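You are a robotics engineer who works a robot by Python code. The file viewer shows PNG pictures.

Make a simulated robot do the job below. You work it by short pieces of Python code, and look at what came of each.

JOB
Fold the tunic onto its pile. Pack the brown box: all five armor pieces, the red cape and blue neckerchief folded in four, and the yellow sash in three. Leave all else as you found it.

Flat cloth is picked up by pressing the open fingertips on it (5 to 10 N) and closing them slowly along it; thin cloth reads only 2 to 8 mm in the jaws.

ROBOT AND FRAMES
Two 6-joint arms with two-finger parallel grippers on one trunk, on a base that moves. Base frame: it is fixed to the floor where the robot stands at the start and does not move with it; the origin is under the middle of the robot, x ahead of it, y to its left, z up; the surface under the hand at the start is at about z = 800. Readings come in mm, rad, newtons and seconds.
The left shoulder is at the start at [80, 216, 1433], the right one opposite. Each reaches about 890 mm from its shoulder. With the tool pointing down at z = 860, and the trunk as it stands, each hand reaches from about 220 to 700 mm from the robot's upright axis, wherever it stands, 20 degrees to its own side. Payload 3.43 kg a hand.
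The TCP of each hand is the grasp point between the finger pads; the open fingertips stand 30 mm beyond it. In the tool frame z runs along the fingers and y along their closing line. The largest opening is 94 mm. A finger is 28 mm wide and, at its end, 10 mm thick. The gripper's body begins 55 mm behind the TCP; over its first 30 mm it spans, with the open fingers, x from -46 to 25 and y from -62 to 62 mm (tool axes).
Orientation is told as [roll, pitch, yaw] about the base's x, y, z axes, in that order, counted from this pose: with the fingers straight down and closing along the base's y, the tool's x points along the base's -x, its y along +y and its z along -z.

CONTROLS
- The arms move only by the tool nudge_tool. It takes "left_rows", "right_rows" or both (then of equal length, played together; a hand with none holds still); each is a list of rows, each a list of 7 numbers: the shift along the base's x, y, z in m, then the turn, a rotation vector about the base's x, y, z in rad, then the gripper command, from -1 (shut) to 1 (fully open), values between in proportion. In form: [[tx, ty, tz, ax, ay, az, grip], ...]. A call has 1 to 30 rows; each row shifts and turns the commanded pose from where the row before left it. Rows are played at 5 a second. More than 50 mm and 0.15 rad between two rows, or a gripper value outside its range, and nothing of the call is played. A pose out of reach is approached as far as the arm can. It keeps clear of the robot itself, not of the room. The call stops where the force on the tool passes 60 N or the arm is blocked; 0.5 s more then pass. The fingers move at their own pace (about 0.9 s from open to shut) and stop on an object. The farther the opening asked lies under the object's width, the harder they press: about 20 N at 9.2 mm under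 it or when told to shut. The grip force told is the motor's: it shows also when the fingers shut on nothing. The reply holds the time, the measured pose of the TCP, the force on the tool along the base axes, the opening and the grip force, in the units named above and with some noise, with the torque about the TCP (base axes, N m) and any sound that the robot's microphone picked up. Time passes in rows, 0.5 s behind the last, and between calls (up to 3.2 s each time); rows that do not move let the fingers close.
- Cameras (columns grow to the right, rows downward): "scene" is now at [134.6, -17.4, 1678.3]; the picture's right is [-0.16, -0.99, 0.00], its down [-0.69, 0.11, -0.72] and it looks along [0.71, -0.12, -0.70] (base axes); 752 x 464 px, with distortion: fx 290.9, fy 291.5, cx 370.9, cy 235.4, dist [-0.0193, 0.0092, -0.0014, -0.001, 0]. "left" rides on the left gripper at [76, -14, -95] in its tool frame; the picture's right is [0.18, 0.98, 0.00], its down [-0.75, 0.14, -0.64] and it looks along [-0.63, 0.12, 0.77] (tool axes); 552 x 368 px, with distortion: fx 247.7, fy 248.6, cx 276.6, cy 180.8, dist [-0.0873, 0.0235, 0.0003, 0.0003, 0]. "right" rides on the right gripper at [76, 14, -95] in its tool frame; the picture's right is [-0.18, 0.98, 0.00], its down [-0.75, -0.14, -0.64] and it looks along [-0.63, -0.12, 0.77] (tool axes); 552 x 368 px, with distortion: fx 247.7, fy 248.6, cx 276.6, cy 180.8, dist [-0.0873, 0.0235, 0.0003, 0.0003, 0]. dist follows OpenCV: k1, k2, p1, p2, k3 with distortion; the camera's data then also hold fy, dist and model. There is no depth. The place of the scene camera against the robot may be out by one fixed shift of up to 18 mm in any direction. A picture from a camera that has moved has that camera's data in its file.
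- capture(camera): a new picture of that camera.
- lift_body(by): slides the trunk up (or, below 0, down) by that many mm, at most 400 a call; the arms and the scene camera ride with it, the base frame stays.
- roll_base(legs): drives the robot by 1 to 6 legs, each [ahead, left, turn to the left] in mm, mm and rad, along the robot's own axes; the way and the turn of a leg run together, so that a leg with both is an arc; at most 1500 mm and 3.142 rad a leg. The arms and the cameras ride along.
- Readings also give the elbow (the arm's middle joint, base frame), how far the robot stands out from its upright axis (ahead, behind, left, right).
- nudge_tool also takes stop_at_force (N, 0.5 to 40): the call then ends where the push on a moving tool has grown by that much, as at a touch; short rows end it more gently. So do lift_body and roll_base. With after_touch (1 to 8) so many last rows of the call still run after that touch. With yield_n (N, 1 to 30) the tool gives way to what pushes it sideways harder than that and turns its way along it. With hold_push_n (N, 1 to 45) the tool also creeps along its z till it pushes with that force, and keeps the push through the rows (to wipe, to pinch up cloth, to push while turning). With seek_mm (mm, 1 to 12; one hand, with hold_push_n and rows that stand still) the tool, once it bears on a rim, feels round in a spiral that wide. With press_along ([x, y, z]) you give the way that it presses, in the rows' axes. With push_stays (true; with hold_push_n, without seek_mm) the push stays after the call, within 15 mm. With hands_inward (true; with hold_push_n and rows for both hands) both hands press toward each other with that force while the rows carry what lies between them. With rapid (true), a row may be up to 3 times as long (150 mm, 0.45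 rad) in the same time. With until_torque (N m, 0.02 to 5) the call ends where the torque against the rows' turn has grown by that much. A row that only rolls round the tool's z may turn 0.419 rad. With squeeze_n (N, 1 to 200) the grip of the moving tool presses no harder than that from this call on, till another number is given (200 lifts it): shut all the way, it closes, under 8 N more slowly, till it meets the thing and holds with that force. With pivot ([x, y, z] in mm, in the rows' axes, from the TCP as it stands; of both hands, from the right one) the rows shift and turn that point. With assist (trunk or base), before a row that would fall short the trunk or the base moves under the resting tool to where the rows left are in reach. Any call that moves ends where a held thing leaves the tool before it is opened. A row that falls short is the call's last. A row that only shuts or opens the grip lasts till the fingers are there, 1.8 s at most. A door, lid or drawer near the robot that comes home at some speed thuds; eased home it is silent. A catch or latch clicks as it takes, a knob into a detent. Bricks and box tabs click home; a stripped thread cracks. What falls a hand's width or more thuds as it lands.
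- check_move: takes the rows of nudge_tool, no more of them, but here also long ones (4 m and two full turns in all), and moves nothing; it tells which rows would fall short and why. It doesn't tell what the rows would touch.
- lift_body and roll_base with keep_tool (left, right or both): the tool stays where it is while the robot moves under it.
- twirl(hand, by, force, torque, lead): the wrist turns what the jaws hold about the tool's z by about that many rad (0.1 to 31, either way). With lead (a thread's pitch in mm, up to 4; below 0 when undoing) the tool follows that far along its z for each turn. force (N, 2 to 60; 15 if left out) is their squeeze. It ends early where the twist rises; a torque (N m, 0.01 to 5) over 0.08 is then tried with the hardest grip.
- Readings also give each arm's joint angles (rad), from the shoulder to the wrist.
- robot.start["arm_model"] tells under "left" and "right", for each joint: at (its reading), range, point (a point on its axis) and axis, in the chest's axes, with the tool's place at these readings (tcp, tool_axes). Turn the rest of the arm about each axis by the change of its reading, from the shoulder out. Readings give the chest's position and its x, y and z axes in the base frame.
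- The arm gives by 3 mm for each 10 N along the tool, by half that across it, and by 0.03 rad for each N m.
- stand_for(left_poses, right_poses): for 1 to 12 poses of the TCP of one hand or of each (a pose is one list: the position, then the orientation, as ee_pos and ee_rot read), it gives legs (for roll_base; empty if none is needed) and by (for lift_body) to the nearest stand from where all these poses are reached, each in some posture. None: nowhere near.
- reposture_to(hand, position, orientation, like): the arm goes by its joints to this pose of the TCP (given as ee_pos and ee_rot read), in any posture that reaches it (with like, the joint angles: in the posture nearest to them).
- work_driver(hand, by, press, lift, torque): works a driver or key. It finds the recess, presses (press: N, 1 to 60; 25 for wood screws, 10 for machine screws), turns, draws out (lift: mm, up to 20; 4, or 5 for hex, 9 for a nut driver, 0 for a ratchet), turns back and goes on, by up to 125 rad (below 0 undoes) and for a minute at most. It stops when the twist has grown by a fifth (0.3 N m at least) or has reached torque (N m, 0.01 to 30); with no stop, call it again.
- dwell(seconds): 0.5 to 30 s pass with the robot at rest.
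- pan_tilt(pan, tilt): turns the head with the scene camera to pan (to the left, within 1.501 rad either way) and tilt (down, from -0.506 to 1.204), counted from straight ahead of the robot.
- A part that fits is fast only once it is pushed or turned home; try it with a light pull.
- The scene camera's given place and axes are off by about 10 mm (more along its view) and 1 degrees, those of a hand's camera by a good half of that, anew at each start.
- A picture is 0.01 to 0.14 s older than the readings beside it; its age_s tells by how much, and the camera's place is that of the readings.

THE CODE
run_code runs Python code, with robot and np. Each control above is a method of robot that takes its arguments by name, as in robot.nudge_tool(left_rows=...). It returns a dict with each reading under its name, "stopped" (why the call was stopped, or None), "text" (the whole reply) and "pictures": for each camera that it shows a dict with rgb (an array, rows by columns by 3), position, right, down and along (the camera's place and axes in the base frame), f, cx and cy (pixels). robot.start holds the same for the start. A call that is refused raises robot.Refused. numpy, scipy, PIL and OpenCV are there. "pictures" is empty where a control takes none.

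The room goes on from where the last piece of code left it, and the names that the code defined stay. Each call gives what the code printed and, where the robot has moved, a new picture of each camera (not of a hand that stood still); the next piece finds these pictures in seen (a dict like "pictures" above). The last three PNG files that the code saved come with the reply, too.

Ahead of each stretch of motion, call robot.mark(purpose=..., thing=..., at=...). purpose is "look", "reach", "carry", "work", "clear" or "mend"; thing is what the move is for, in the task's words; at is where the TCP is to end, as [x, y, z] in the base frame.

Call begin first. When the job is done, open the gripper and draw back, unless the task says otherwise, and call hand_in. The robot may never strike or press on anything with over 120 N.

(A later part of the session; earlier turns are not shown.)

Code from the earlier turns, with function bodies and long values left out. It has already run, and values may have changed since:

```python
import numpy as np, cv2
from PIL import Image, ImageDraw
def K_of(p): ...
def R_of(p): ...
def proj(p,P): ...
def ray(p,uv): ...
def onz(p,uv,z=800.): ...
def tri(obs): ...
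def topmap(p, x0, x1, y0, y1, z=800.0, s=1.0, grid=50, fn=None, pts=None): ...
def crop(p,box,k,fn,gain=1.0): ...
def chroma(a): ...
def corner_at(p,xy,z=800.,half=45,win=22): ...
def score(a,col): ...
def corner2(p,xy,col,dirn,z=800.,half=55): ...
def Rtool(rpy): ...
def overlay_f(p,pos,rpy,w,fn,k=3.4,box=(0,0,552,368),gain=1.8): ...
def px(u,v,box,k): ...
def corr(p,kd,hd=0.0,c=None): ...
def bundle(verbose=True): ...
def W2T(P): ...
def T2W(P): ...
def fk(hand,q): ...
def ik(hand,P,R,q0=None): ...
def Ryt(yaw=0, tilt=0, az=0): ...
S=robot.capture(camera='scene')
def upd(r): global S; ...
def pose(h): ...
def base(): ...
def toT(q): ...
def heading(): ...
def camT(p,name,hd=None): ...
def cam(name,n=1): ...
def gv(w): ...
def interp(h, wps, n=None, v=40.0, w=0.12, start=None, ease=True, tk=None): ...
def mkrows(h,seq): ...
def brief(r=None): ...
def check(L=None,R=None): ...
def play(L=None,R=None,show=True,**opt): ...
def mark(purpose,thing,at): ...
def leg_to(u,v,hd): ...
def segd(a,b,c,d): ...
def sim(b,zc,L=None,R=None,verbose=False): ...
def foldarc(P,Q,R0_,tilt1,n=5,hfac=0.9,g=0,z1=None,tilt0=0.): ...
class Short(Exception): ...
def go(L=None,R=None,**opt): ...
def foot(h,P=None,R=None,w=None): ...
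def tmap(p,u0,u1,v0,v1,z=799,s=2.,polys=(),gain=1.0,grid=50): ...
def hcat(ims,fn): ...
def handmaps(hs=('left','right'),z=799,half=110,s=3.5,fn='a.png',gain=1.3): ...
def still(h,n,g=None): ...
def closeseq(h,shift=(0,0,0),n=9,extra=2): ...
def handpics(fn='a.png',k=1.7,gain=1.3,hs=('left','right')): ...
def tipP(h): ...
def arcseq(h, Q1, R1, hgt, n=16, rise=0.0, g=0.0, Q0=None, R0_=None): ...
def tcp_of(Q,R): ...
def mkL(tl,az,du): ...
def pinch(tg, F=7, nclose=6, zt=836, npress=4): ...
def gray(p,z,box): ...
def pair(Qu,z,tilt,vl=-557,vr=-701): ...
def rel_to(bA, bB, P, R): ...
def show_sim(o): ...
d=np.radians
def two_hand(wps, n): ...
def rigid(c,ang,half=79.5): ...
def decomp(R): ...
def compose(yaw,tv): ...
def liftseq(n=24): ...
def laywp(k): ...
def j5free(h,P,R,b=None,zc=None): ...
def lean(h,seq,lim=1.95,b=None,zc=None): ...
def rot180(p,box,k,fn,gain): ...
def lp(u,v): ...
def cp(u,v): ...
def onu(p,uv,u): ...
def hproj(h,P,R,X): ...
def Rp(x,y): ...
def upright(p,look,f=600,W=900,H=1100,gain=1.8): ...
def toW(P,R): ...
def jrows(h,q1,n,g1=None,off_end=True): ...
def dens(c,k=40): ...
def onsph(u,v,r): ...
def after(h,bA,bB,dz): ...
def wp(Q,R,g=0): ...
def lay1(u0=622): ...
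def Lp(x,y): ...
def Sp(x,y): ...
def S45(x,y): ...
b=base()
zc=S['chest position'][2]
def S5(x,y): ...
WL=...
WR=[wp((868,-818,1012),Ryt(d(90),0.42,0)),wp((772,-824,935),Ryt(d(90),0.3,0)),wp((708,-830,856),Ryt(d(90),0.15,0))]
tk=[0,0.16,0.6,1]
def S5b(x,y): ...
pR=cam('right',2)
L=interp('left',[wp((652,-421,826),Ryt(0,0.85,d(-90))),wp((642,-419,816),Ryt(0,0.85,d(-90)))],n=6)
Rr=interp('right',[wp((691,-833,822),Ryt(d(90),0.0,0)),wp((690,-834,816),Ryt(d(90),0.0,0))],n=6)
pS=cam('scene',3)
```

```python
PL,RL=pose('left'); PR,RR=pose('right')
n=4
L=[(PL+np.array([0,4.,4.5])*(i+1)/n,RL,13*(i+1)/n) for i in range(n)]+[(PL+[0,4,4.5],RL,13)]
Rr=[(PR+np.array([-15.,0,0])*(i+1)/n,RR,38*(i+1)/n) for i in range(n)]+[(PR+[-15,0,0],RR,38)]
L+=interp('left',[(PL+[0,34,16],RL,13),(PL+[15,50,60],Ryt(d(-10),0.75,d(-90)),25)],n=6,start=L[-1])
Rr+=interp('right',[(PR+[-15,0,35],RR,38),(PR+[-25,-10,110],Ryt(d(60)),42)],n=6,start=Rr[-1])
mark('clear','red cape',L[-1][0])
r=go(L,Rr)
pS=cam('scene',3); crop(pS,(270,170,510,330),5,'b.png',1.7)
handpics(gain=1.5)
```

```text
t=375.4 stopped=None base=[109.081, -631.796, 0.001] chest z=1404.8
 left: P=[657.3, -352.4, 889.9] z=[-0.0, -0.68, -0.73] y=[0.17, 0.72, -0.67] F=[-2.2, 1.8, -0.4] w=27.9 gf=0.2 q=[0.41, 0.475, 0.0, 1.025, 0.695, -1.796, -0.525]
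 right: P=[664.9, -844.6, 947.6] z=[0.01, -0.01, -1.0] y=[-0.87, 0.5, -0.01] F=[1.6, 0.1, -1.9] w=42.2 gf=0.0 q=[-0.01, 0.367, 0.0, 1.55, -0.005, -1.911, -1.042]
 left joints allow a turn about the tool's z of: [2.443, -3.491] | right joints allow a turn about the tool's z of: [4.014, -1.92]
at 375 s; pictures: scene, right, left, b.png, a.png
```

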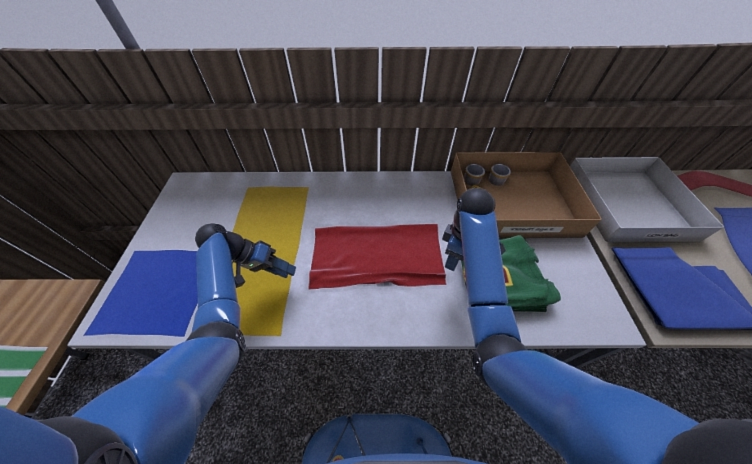

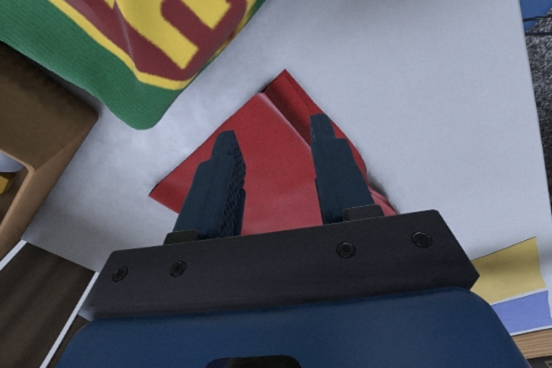

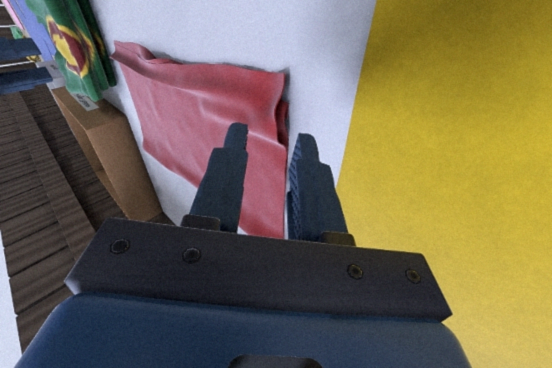

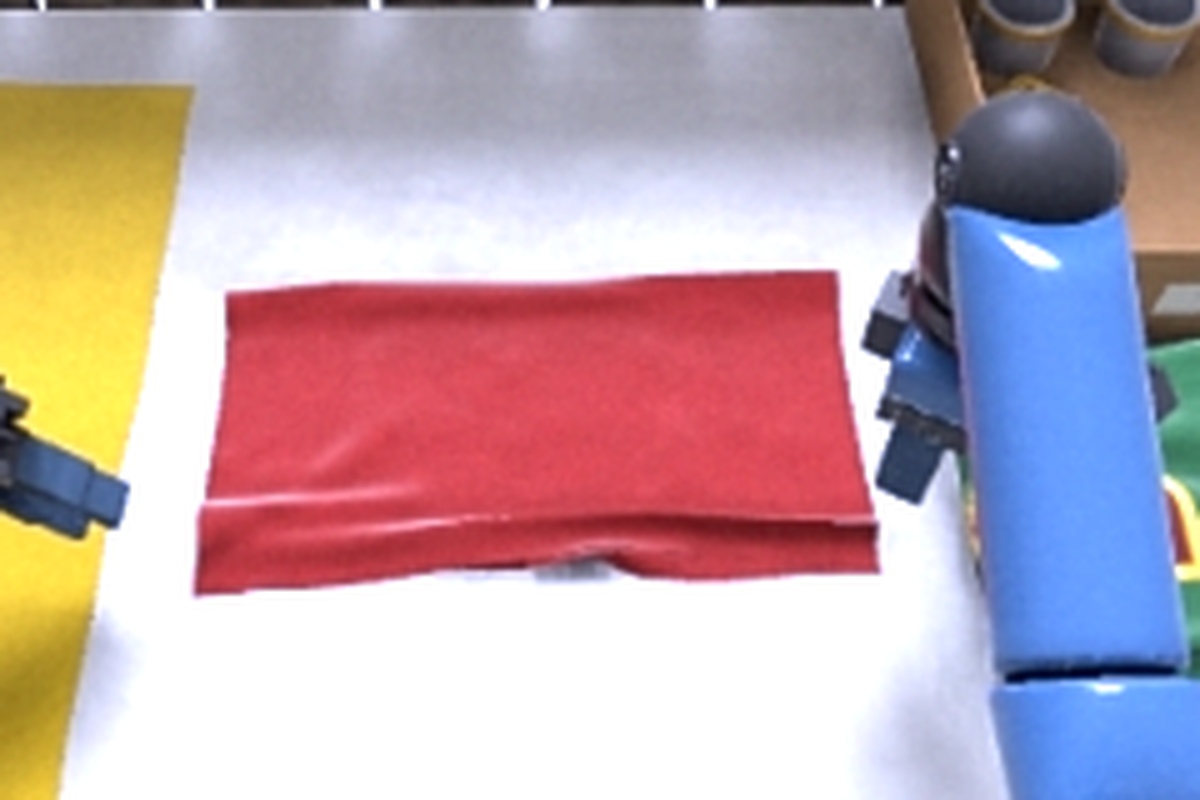

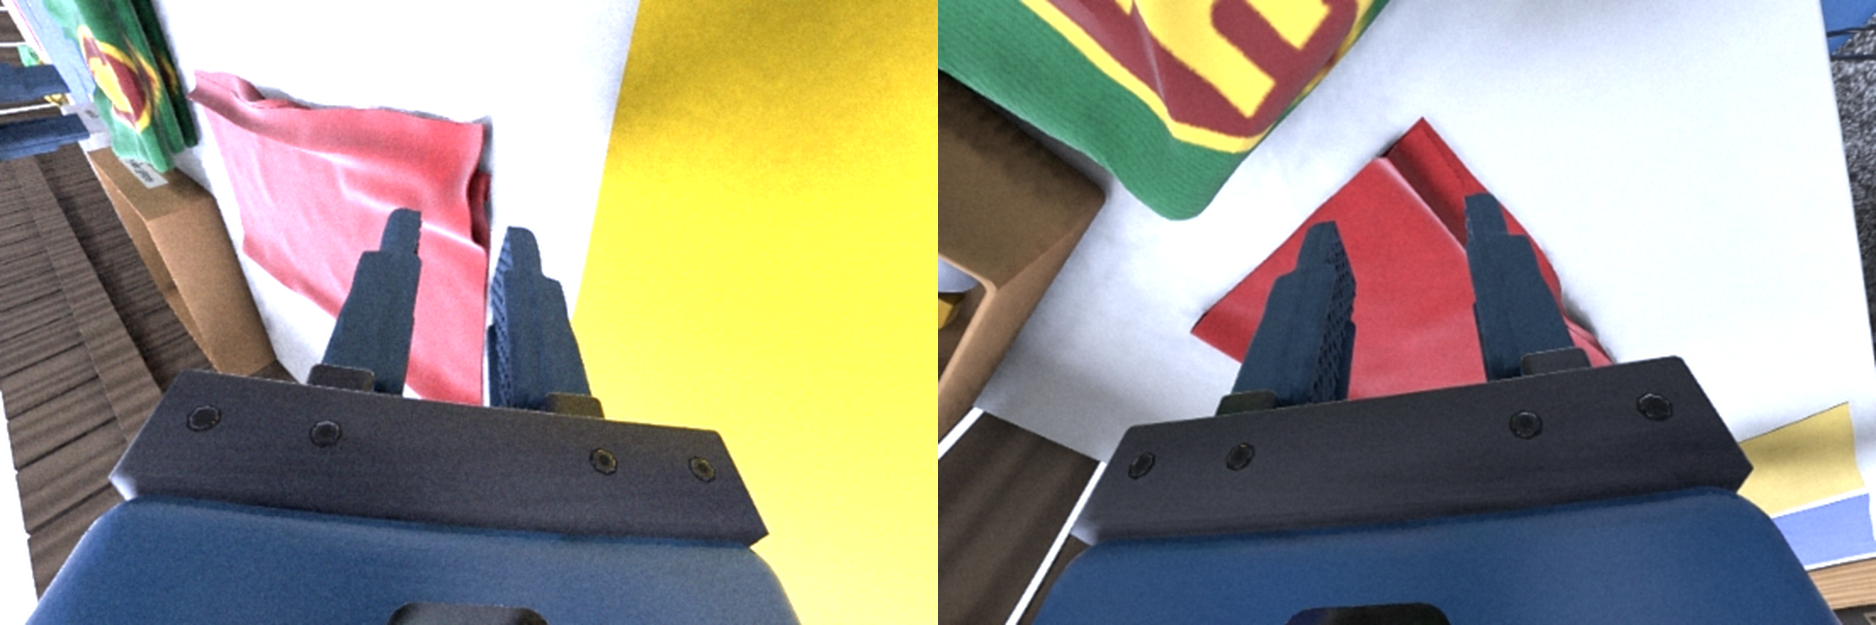

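```python
for q in [(226,294),(838,270),(195,595),(880,572),(530,283),(530,565)]: print(q,onz(pS,[S5b(*q)],803)[0].round())
pR=cam('right',2); pL=cam('left',2)
print(onz(pR,[(149,194.5)],805),onz(pR,[(285,69)],802),onz(pL,[(284,73)],804))
tmap(pS,600,950,-900,-350,z=803,s=2.2,gain=1.8).save('a.png')
for bB in [(290,-900,d(36)),(290,-930,d(42))]:
  for zc_ in (1405,1370):
    L=[(np.array([692,-630,z]),Ryt(0),50) for z in (930,832)]; Rr=[(np.array([864,-630,z]),Ryt(d(180)),50) for z in (930,832)]
    print(bB,zc_,np.array(sim(np.array(bB),zc_,L,Rr)).tolist())
```

```text
(226, 294) [ 872. -409.  803.]
(838, 270) [ 893. -850.  803.]
(195, 595) [ 636. -418.  803.]
(880, 572) [ 651. -844.  803.]
(530, 283) [ 882. -627.  803.]
(530, 565) [ 656. -625.  803.]
[[ 892.20799725 -845.99243714  805.        ]] [[ 652.106734   -847.41881236  802.        ]] [[ 635.08927989 -419.51166478  804.        ]]
(290, -900, np.float64(0.6283185307179586)) 1405 [[0.0, 1.55, -1.88, 254.0, 0.0, 1.14, -1.73, 355.0, 124.0], [0.0, 1.26, -1.58, 252.0, 0.0, 0.72, -1.37, 367.0, 129.0]]
(290, -900, np.float64(0.6283185307179586)) 1370 [[0.0, 1.63, -1.98, 257.0, 0.0, 1.23, -1.83, 357.0, 124.0], [0.0, 1.38, -1.69, 251.0, 0.0, 0.91, -1.52, 358.0, 126.0]]
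(290, -930, np.float64(0.7330382858376184)) 1405 [[0.0, 1.43, -1.84, 261.0, 0.0, 1.15, -1.73, 364.0, 127.0], [0.0, 1.12, -1.53, 261.0, 0.0, 0.74, -1.38, 376.0, 132.0]]
(290, -930, np.float64(0.7330382858376184)) 1370 [[0.0, 1.51, -1.94, 264.0, 0.0, 1.24, -1.83, 367.0, 127.0], [0.0, 1.25, -1.65, 259.0, 0.0, 0.92, -1.52, 368.0, 129.0]]
at 375 s; pictures: a.png
```

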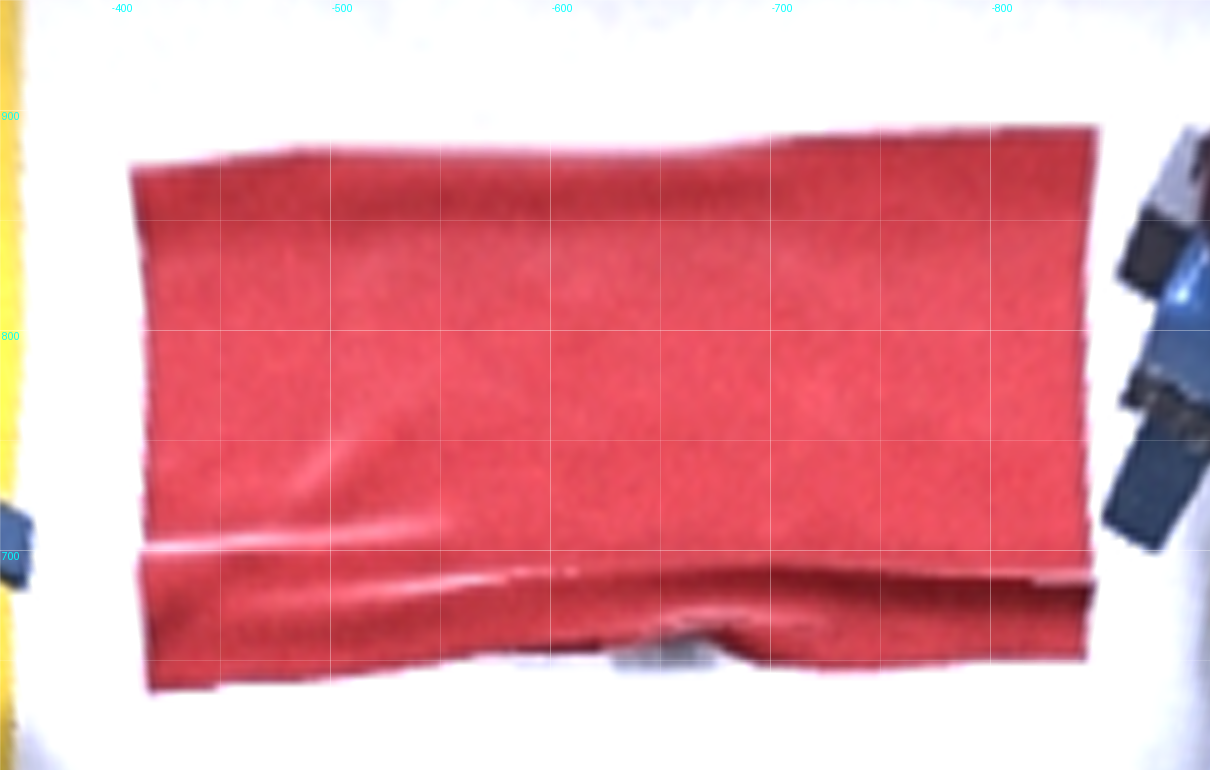

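```python
bA=base(); bB=np.array([288,-920,d(40)])
PLt,RLt=rel_to(bA,bB,(690,-633,945),Ryt(0)); PRt,RRt=rel_to(bA,bB,(862,-628,945),Ryt(d(180)))
print(PLt,PRt)
L=interp('left',[((640,-480,940),Ryt(d(-25),0.35,d(-90)),45),(PLt,RLt,52)],n=14)
Rr=interp('right',[(PRt,RRt,52)],n=14)
show_sim(sim(bA,S['chest position'][2],L,Rr))
mark('reach','red cape',(862,-628,945))
r=go(L,Rr,show=False)
r=upd(robot.roll_base(legs=[leg_to(*bB)])); brief(r)
handmaps(half=130,s=3.2,gain=1.5)
pS=cam('scene',2); tmap(pS,600,950,-900,-350,z=803,s=2.0,gain=1.8,polys=foot('left')+foot('right')).save('b.png')
```

```text
[ 601.54951302 -669.8493544   945.        ] [ 736.62975703 -776.44357413  945.        ]
err 0.0 0.0 elbow 1.12 1.64 1.18 1.55 j5 -1.9 -1.91 col 259.0 326.0 gap 123.0
t=382.0 stopped=None base=[292.375, -933.047, 0.694] chest z=1404.8
 left: P=[695.0, -645.0, 945.1] z=[0.0, -0.0, -1.0] y=[0.01, 1.0, -0.0] F=[0.0, 0.7, -1.1] w=51.0 gf=0.1 q=[-0.548, 0.389, 0.0, 1.508, 0.005, -1.894, -0.148]
 right: P=[866.9, -640.0, 945.1] z=[-0.0, -0.0, -1.0] y=[-0.01, -1.0, 0.0] F=[1.1, 3.4, -0.7] w=51.3 gf=0.0 q=[-0.133, 0.602, 0.0, 1.155, -0.003, -1.765, -2.309]
at 382 s; pictures: scene, right, left, a.png, b.png
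```

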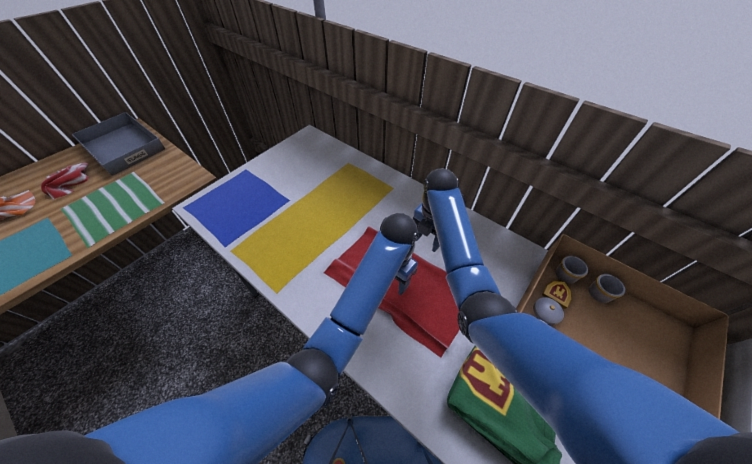

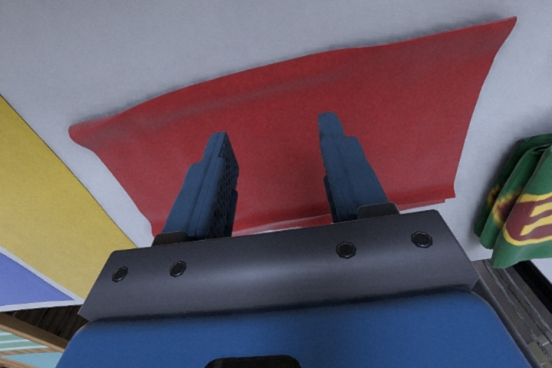

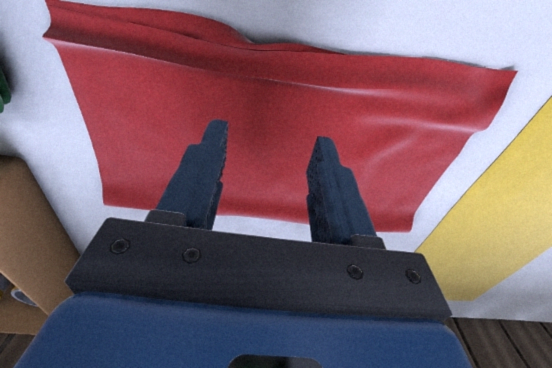

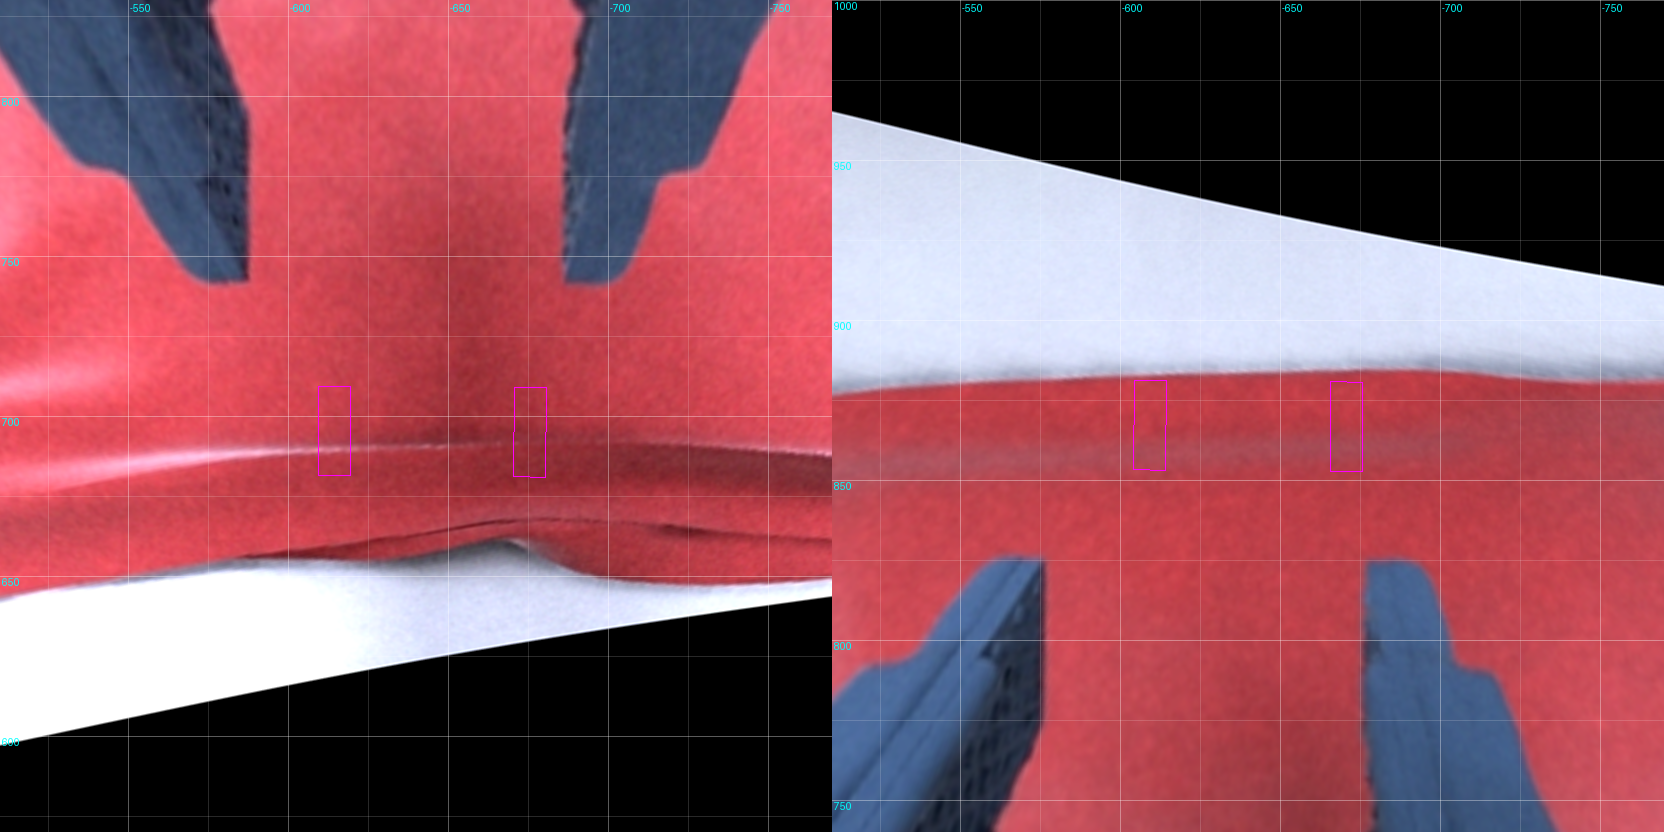

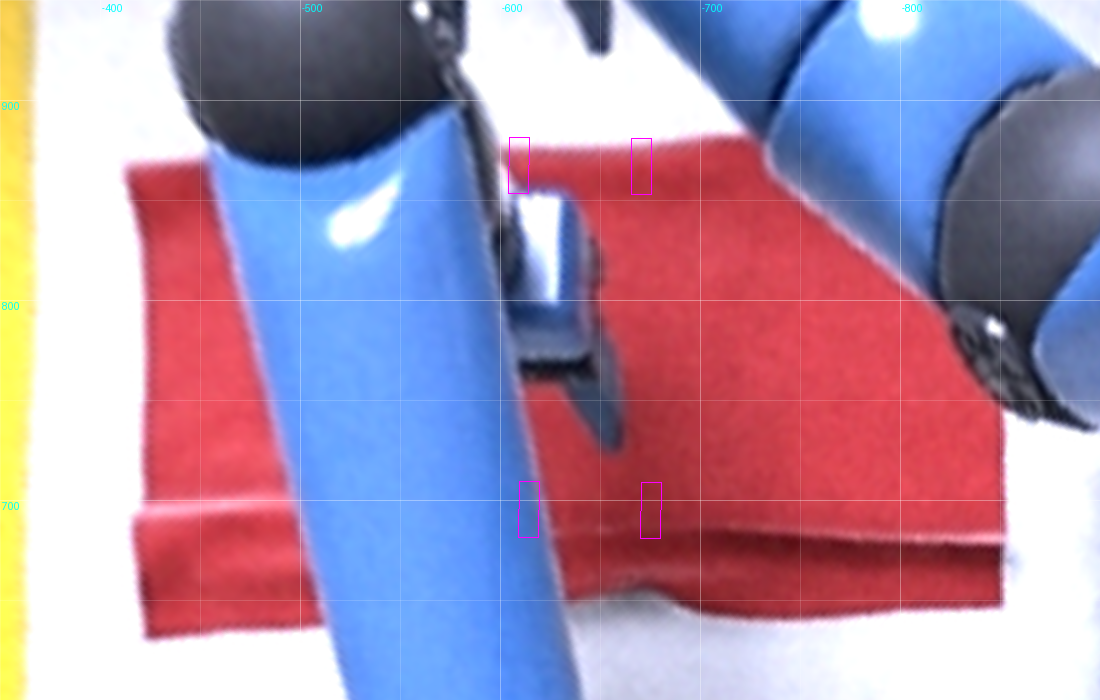

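```python
pL=cam('left',3); pR=cam('right',3)
im1=tmap(pL,600,920,-890,-370,z=803,s=1.7,gain=1.3,polys=foot('left')); im2=tmap(pR,600,920,-890,-370,z=803,s=1.7,gain=1.3,polys=foot('right'))
hcat([im1,im2],'a.png')
def edges_v(p,u,z=803,v0=-900,v1=-370,col='r'):
    vs=np.arange(v0,v1,0.5); X=np.c_[np.full(len(vs),u),vs,np.full(len(vs),z)]; uv=proj(p,X)
    from scipy.ndimage import map_coordinates
    a=np.stack([map_coordinates(p['rgb'][...,k].astype(float),[uv[:,1],uv[:,0]],order=1) for k in range(3)],1)
    s=(a[:,0]-a[:,1])/(a.sum(1)+10); i=np.where(s>0.12)[0]; return vs[i[0]],vs[i[-1]]
for u in (720,750,800,840):
    a=edges_v(pL,u); c=edges_v(pR,u); print(u,a,np.mean(a),c,np.mean(c))
```

```text
720 (np.float64(-844.0), np.float64(-417.5)) -630.75 (np.float64(-844.5), np.float64(-417.5)) -631.0
750 (np.float64(-842.5), np.float64(-418.5)) -630.5 (np.float64(-843.0), np.float64(-417.0)) -630.0
800 (np.float64(-842.0), np.float64(-419.0)) -630.5 (np.float64(-842.0), np.float64(-418.0)) -630.0
840 (np.float64(-845.0), np.float64(-415.0)) -630.0 (np.float64(-845.5), np.float64(-414.0)) -629.75
at 382 s; pictures: a.png
```

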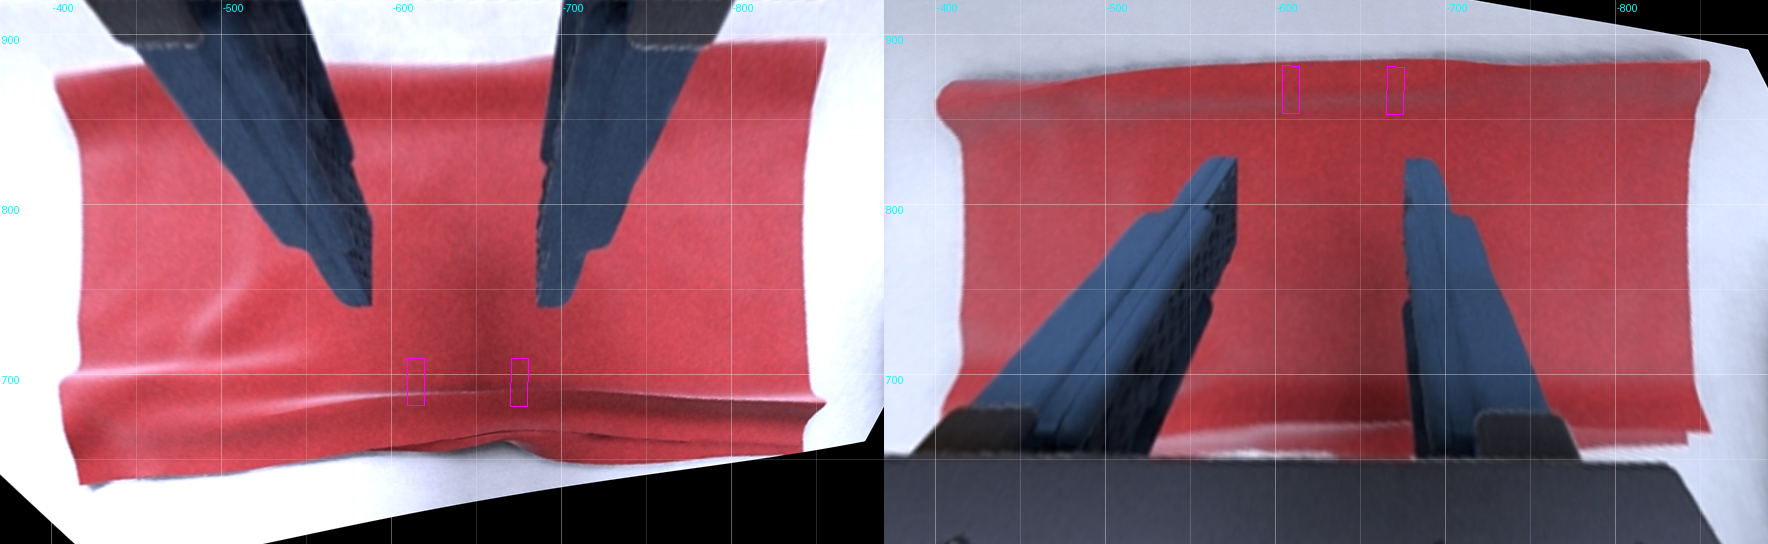

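```python
RA=Ryt(0); RB=Ryt(d(180))
L=interp('left',[((696,-632,885),RA,54),((696,-631,850),RA,54)],n=7)
Rr=interp('right',[((863,-628,885),RB,54),((863,-627,850),RB,54)],n=7)
mark('reach','red cape',(863,-627,833))
go(L,Rr,show=False)
r=pinch({'left':((696,-631),RA,54,(0,0)),'right':((863,-627),RB,54,(0,0))},F=8,nclose=10,zt=838)
handpics(gain=1.5)
```

```text
pressed {'left': (np.float64(838.3), -0.3), 'right': (np.float64(831.8), 7.6)}
t=397.1 stopped=None base=[292.27, -932.953, 0.694] chest z=1404.9
 left: P=[696.0, -632.1, 832.0] z=[-0.0, 0.01, -1.0] y=[0.01, 1.0, 0.0] F=[0.0, 1.1, 8.0] w=5.8 gf=3.4 q=[-0.525, 0.396, 0.0, 1.138, -0.005, -1.538, -0.171]
 right: P=[864.4, -625.2, 832.9] z=[0.0, 0.01, -1.0] y=[0.0, -1.0, -0.01] F=[1.2, 1.3, 8.4] w=5.8 gf=14.6 q=[-0.148, 0.719, 0.0, 0.585, 0.003, -1.297, -2.302]
 left joints allow a turn about the tool's z of: [2.793, -3.142] | right joints allow a turn about the tool's z of: [5.236, -0.698]
at 397 s; pictures: scene, right, left, a.png
```

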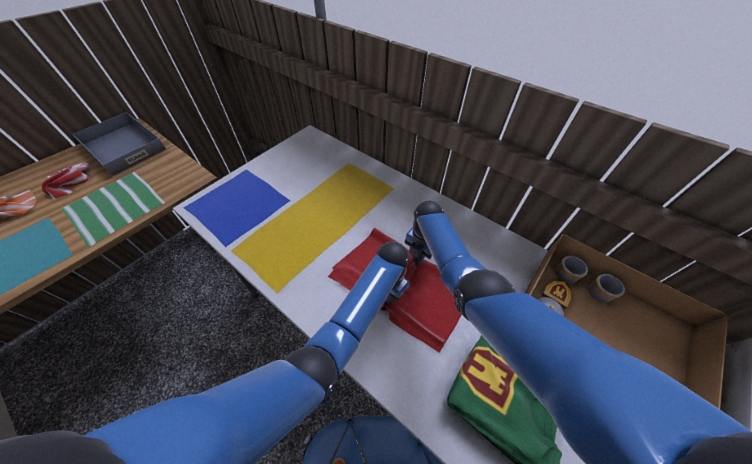

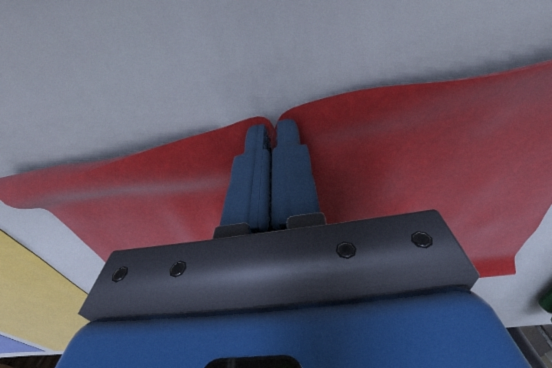

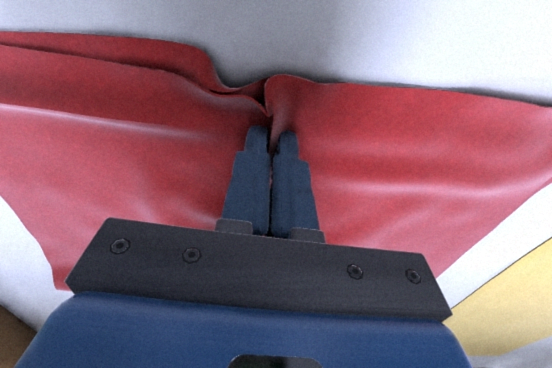

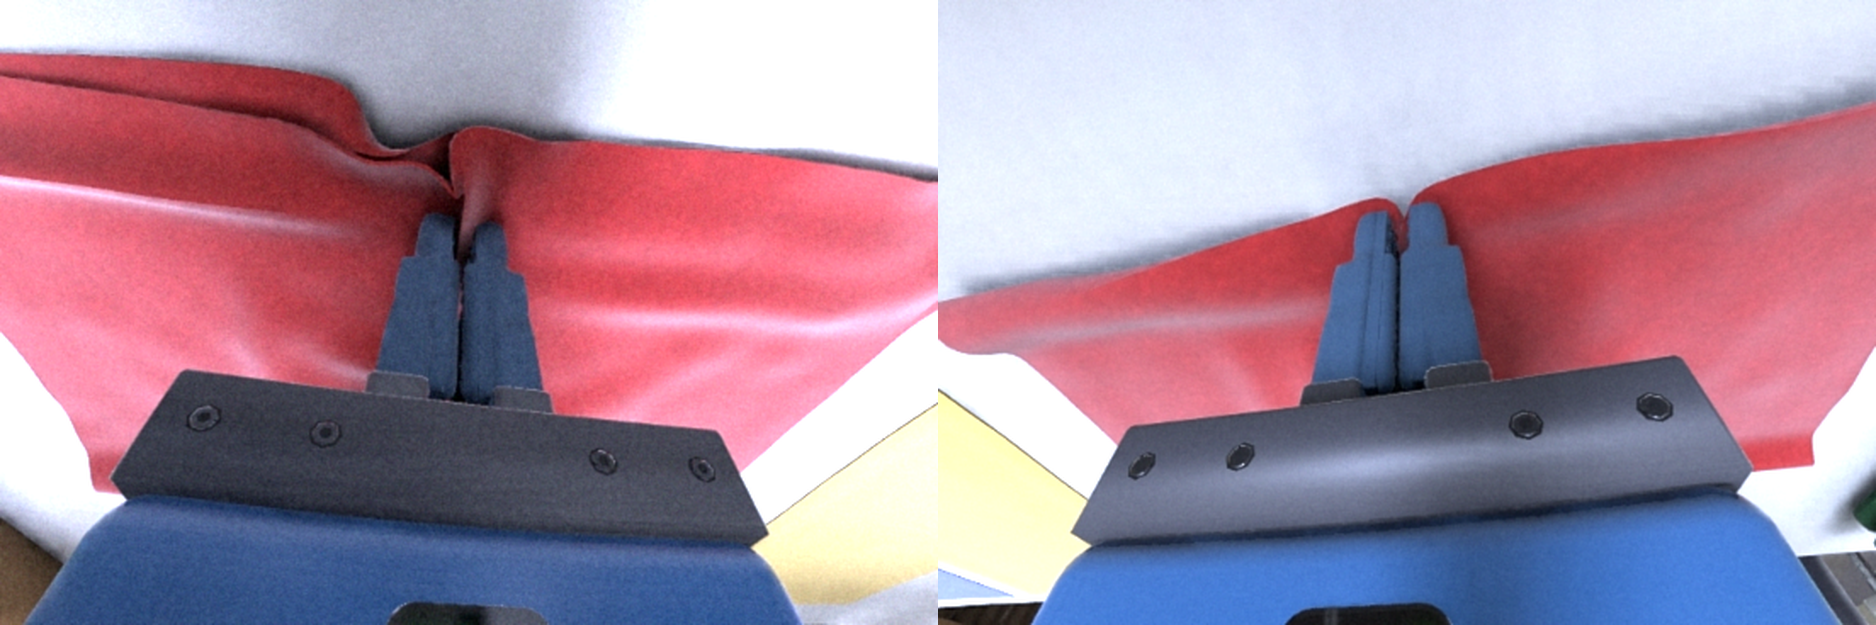

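```python
PL,RL=pose('left'); PR,RR=pose('right')
L=interp('left',[(PL+[0,0,25],RA,0),(PL+[0,0,105],RA,0)],n=8)
Rr=interp('right',[(PR+[0,0,25],RB,0),(PR+[0,0,105],RB,0)],n=8)
mark('work','red cape',Rr[-1][0])
r=go(L,Rr)
handpics(gain=1.5)
pS=cam('scene',2); crop(pS,(290,170,520,380),4.5,'b.png',1.6)
```

```text
t=399.2 stopped=None base=[292.27, -932.953, 0.694] chest z=1404.8
 left: P=[696.2, -631.3, 932.4] z=[0.0, -0.0, -1.0] y=[-0.0, 1.0, -0.0] F=[0.7, 0.8, -2.2] w=2.4 gf=20.1 q=[-0.522, 0.394, 0.0, 1.461, 0.002, -1.854, -0.166]
 right: P=[864.1, -626.3, 933.7] z=[-0.0, 0.0, -1.0] y=[0.0, -1.0, -0.0] F=[0.8, 2.1, -2.0] w=2.7 gf=9.3 q=[-0.148, 0.625, 0.0, 1.08, 0.003, -1.705, -2.3]
 left joints allow a turn about the tool's z of: [2.793, -3.142] | right joints allow a turn about the tool's z of: [5.236, -0.698]
at 399 s; pictures: scene, right, left, a.png, b.png
```

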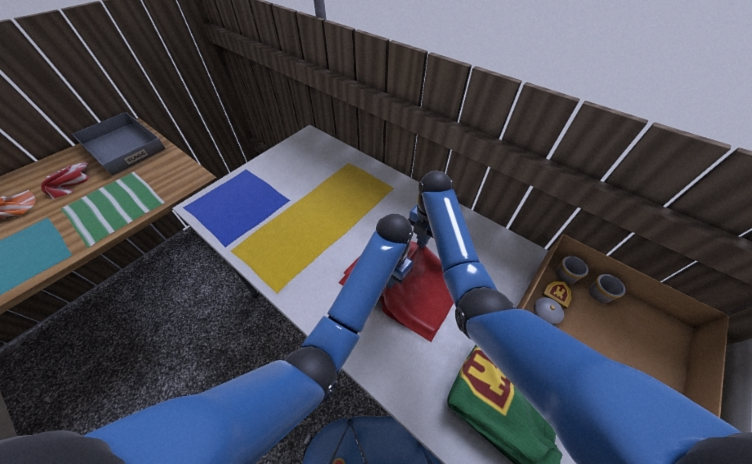

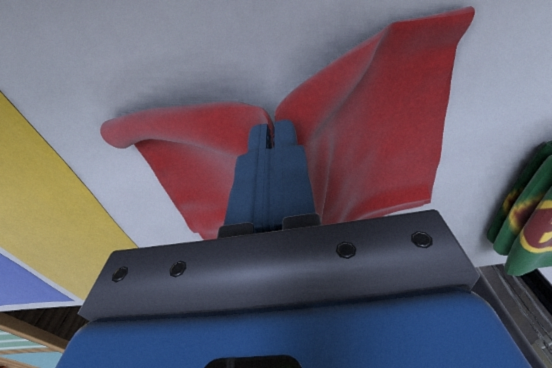

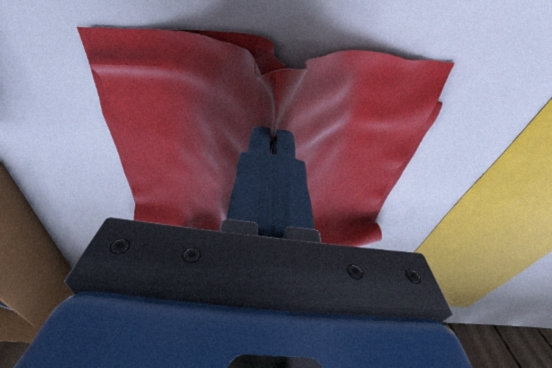

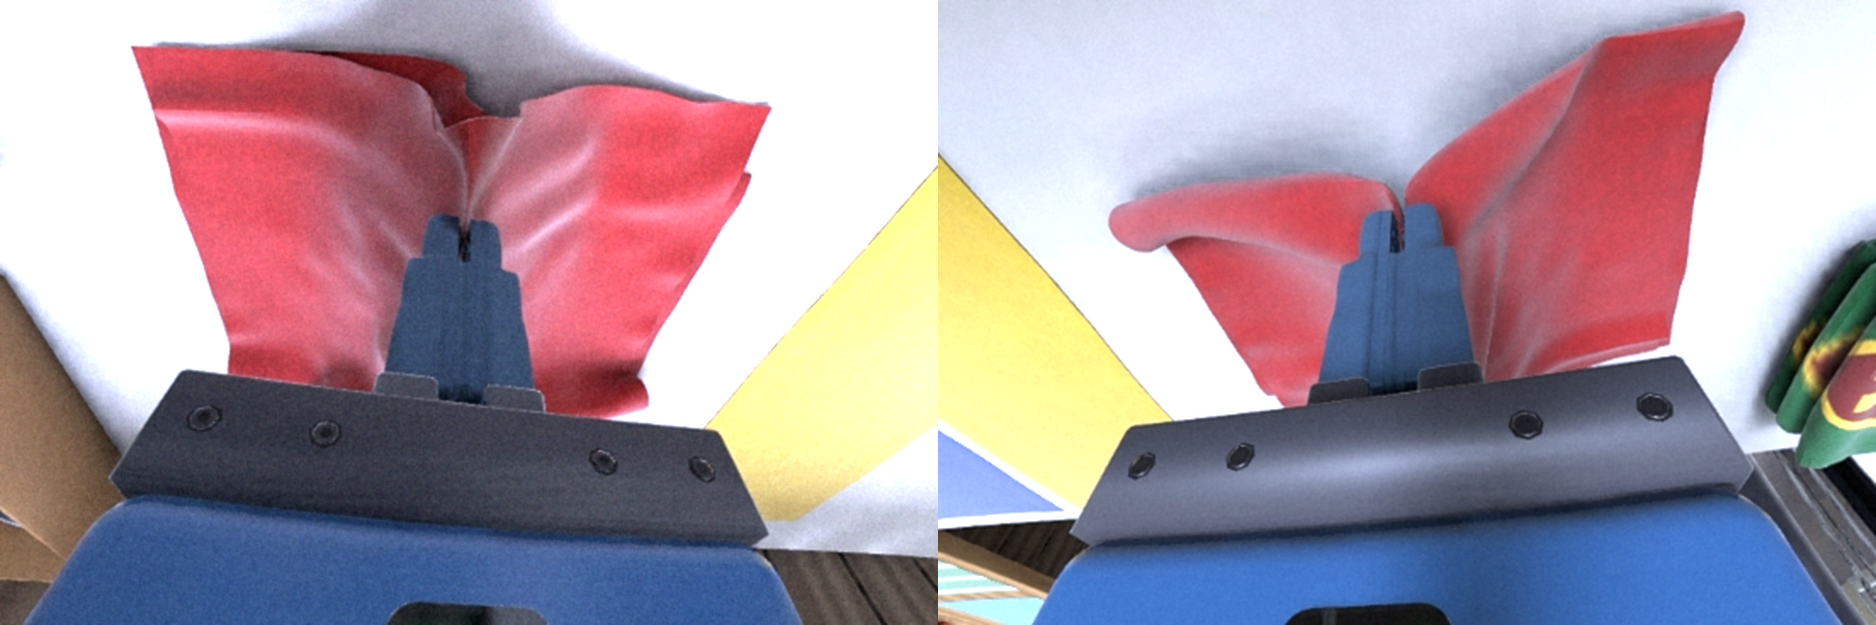

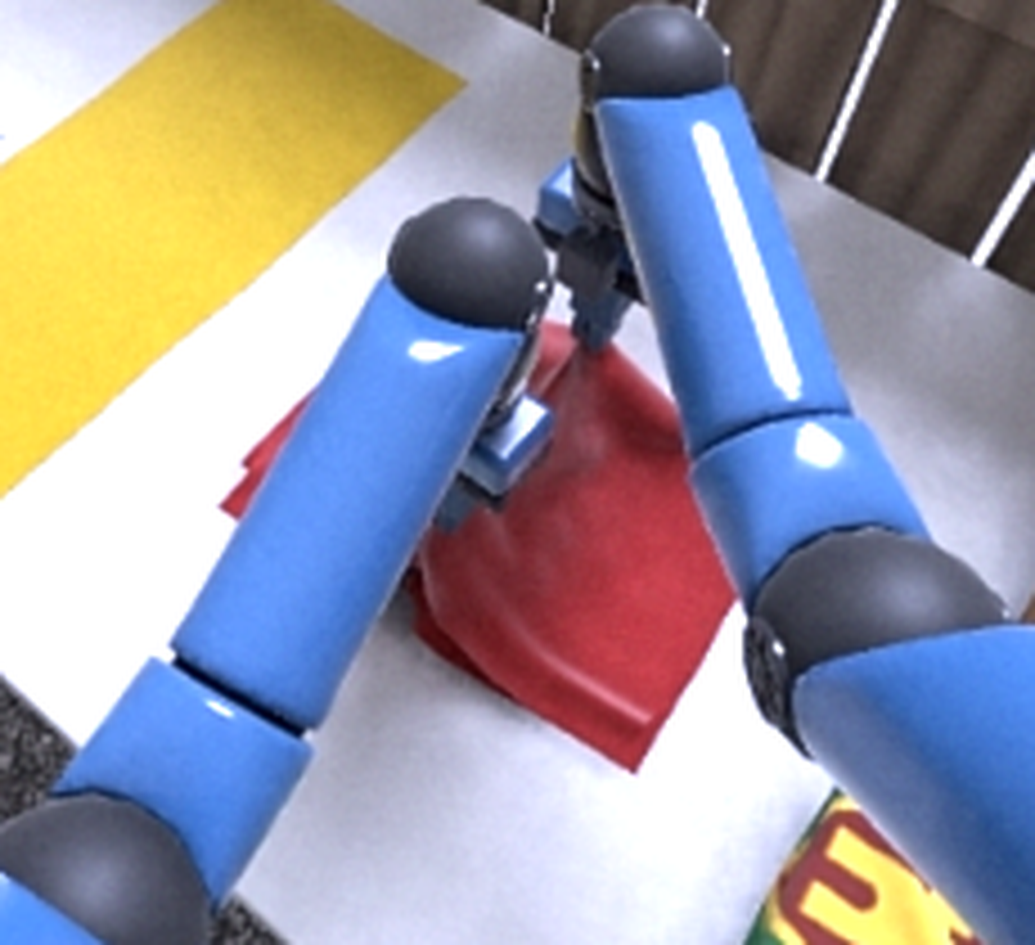

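```python
pL=cam('left',4); pS=cam('scene',5)
a=Image.fromarray(np.clip(pL['rgb']*2.0,0,255).astype(np.uint8)).crop((190,10,360,160)).resize((1020,900),Image.LANCZOS)
c=Image.fromarray(np.clip(pS['rgb']*2.0,0,255).astype(np.uint8)).crop((360,275,430,345)).resize((900,900),Image.BICUBIC)
hcat([a,c],'a.png')
```

```text
at 399 s; pictures: a.png
```

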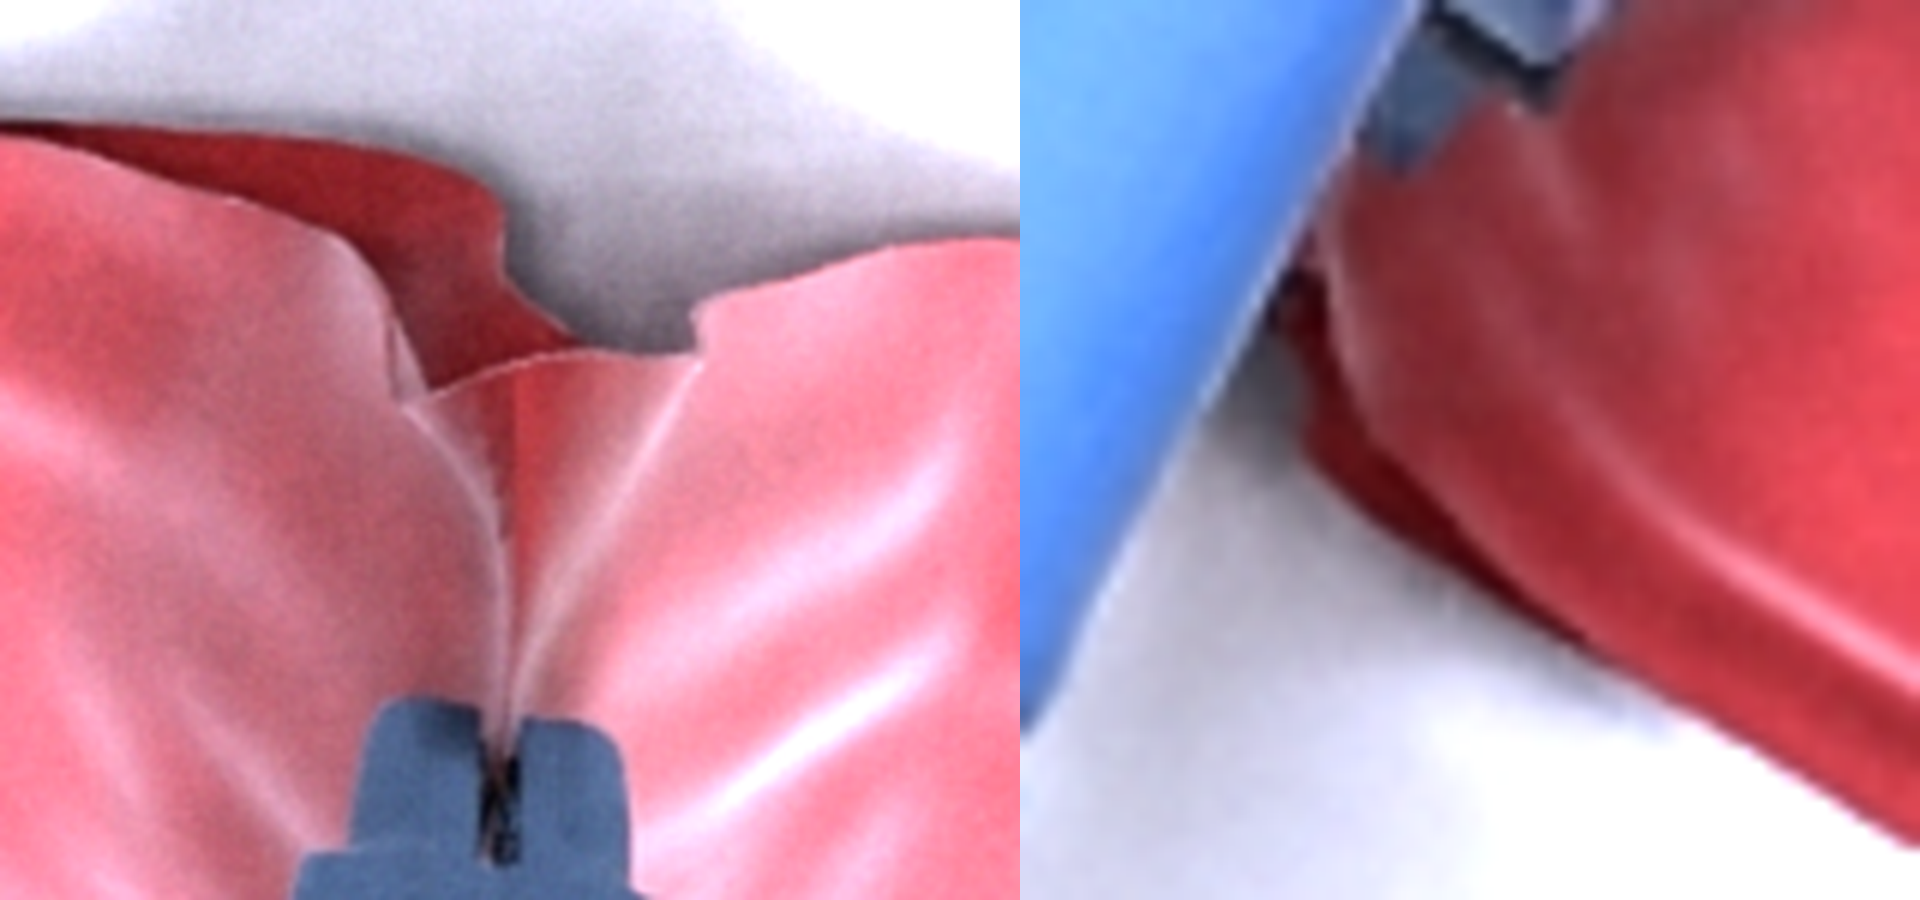

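```python
def Lp(x,y): return (190+x/6-0.5,10+y/6-0.5)
def Sp(x,y): return (360+(x-1020)*70/900-0.5,275+y*70/900-0.5)
cs=np.array([Sp(*q) for q in [(1580,640),(1480,580),(1380,520),(1305,455),(1305,390),(1285,340),(1280,310),(1300,270)]]); Dn=dens(cs)
def match(p1,uv,p2,Dn,ts=np.arange(80,330,0.5)):
    dd=ray(p1,[uv])[0]; X=np.array(p1['position'])+ts[:,None]*dd; pj=proj(p2,X); e=np.linalg.norm(pj[:,None]-Dn[None],axis=2).min(1); i=e.argmin(); return X[i].round(),e[i].round(2)
for q in [(100,122),(300,135),(440,165),(500,205),(503,270),(540,310),(578,342)]: print('low',q,match(pL,Lp(*q),pS,Dn))
ct=np.array([Sp(*q) for q in [(1580,635),(1480,540),(1380,440),(1335,330),(1320,230),(1340,170)]]); Dt=dens(ct)
for q in [(100,160),(240,205),(340,235),(390,315),(425,395),(570,352)]: print('top',q,match(pL,Lp(*q),pS,Dt))
print(onz(pL,[(77,27),(453,61),(441,102)],803))
```

```text
low (100, 122) (array([ 660., -697.,  781.]), np.float64(0.06))
low (300, 135) (array([ 634., -652.,  928.]), np.float64(0.02))
low (440, 165) (array([ 649., -646.,  832.]), np.float64(0.03))
low (500, 205) (array([ 662., -637.,  775.]), np.float64(0.0))
low (503, 270) (array([ 651., -637.,  871.]), np.float64(0.03))
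low (540, 310) (array([ 658., -632.,  852.]), np.float64(0.02))
low (578, 342) (array([ 667., -625.,  827.]), np.float64(0.02))
top (100, 160) (array([ 634., -660.,  945.]), np.float64(0.02))
top (240, 205) (array([ 641., -657.,  916.]), np.float64(0.01))
top (340, 235) (array([ 652., -654.,  865.]), np.float64(0.01))
top (390, 315) (array([ 654., -647.,  884.]), np.float64(0.03))
top (425, 395) (array([ 656., -643.,  898.]), np.float64(0.03))
top (570, 352) (array([ 681., -622.,  778.]), np.float64(2.41))
[[ 670.16333637 -798.8825419   803.        ]
 [ 638.44802094 -480.54855923  803.        ]
 [ 674.54845065 -469.75708869  803.        ]]
at 399 s; pictures: none, as the robot has not moved
```

```python
pR=cam('right',2); print(onz(pR,[(473,10),(431,199)],806))
b=base(); zc=S['chest position'][2]
def rimR(yaw,lean_,az,extra=0.,eaz=0.):
    return compose(yaw,lean_*np.array([np.cos(az),np.sin(az)])+extra*np.array([np.cos(eaz),np.sin(eaz)]))
for ex in (0,0.04):
    RA2=rimR(0,0.13,d(90),ex,0); RB2=rimR(d(180),0.13,d(90),ex,d(180))
    L=interp('left',[((688,-785,900),RA2,0),(tcp_of(np.array([688,-783,812.]),RA2),RA2,0)],n=12); Rr=interp('right',[((866,-785,900),RB2,0),(tcp_of(np.array([866,-783,812.]),RB2),RB2,0)],n=12)
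    show_sim(sim(b,zc,L,Rr)); print(check(L,Rr))
```

```text
[[ 897.5026251  -790.31807309  806.        ]
 [ 686.51372054 -797.9767855   806.        ]]
err 0.0 0.0 elbow 1.19 1.51 1.17 1.57 j5 -1.87 -1.81 col 202.0 307.0 gap 95.0
every row is in reach
err 0.0 0.0 elbow 1.23 1.52 1.17 1.55 j5 -1.86 -1.82 col 200.0 313.0 gap 103.0
every row is in reach
at 399 s; pictures: scene
```

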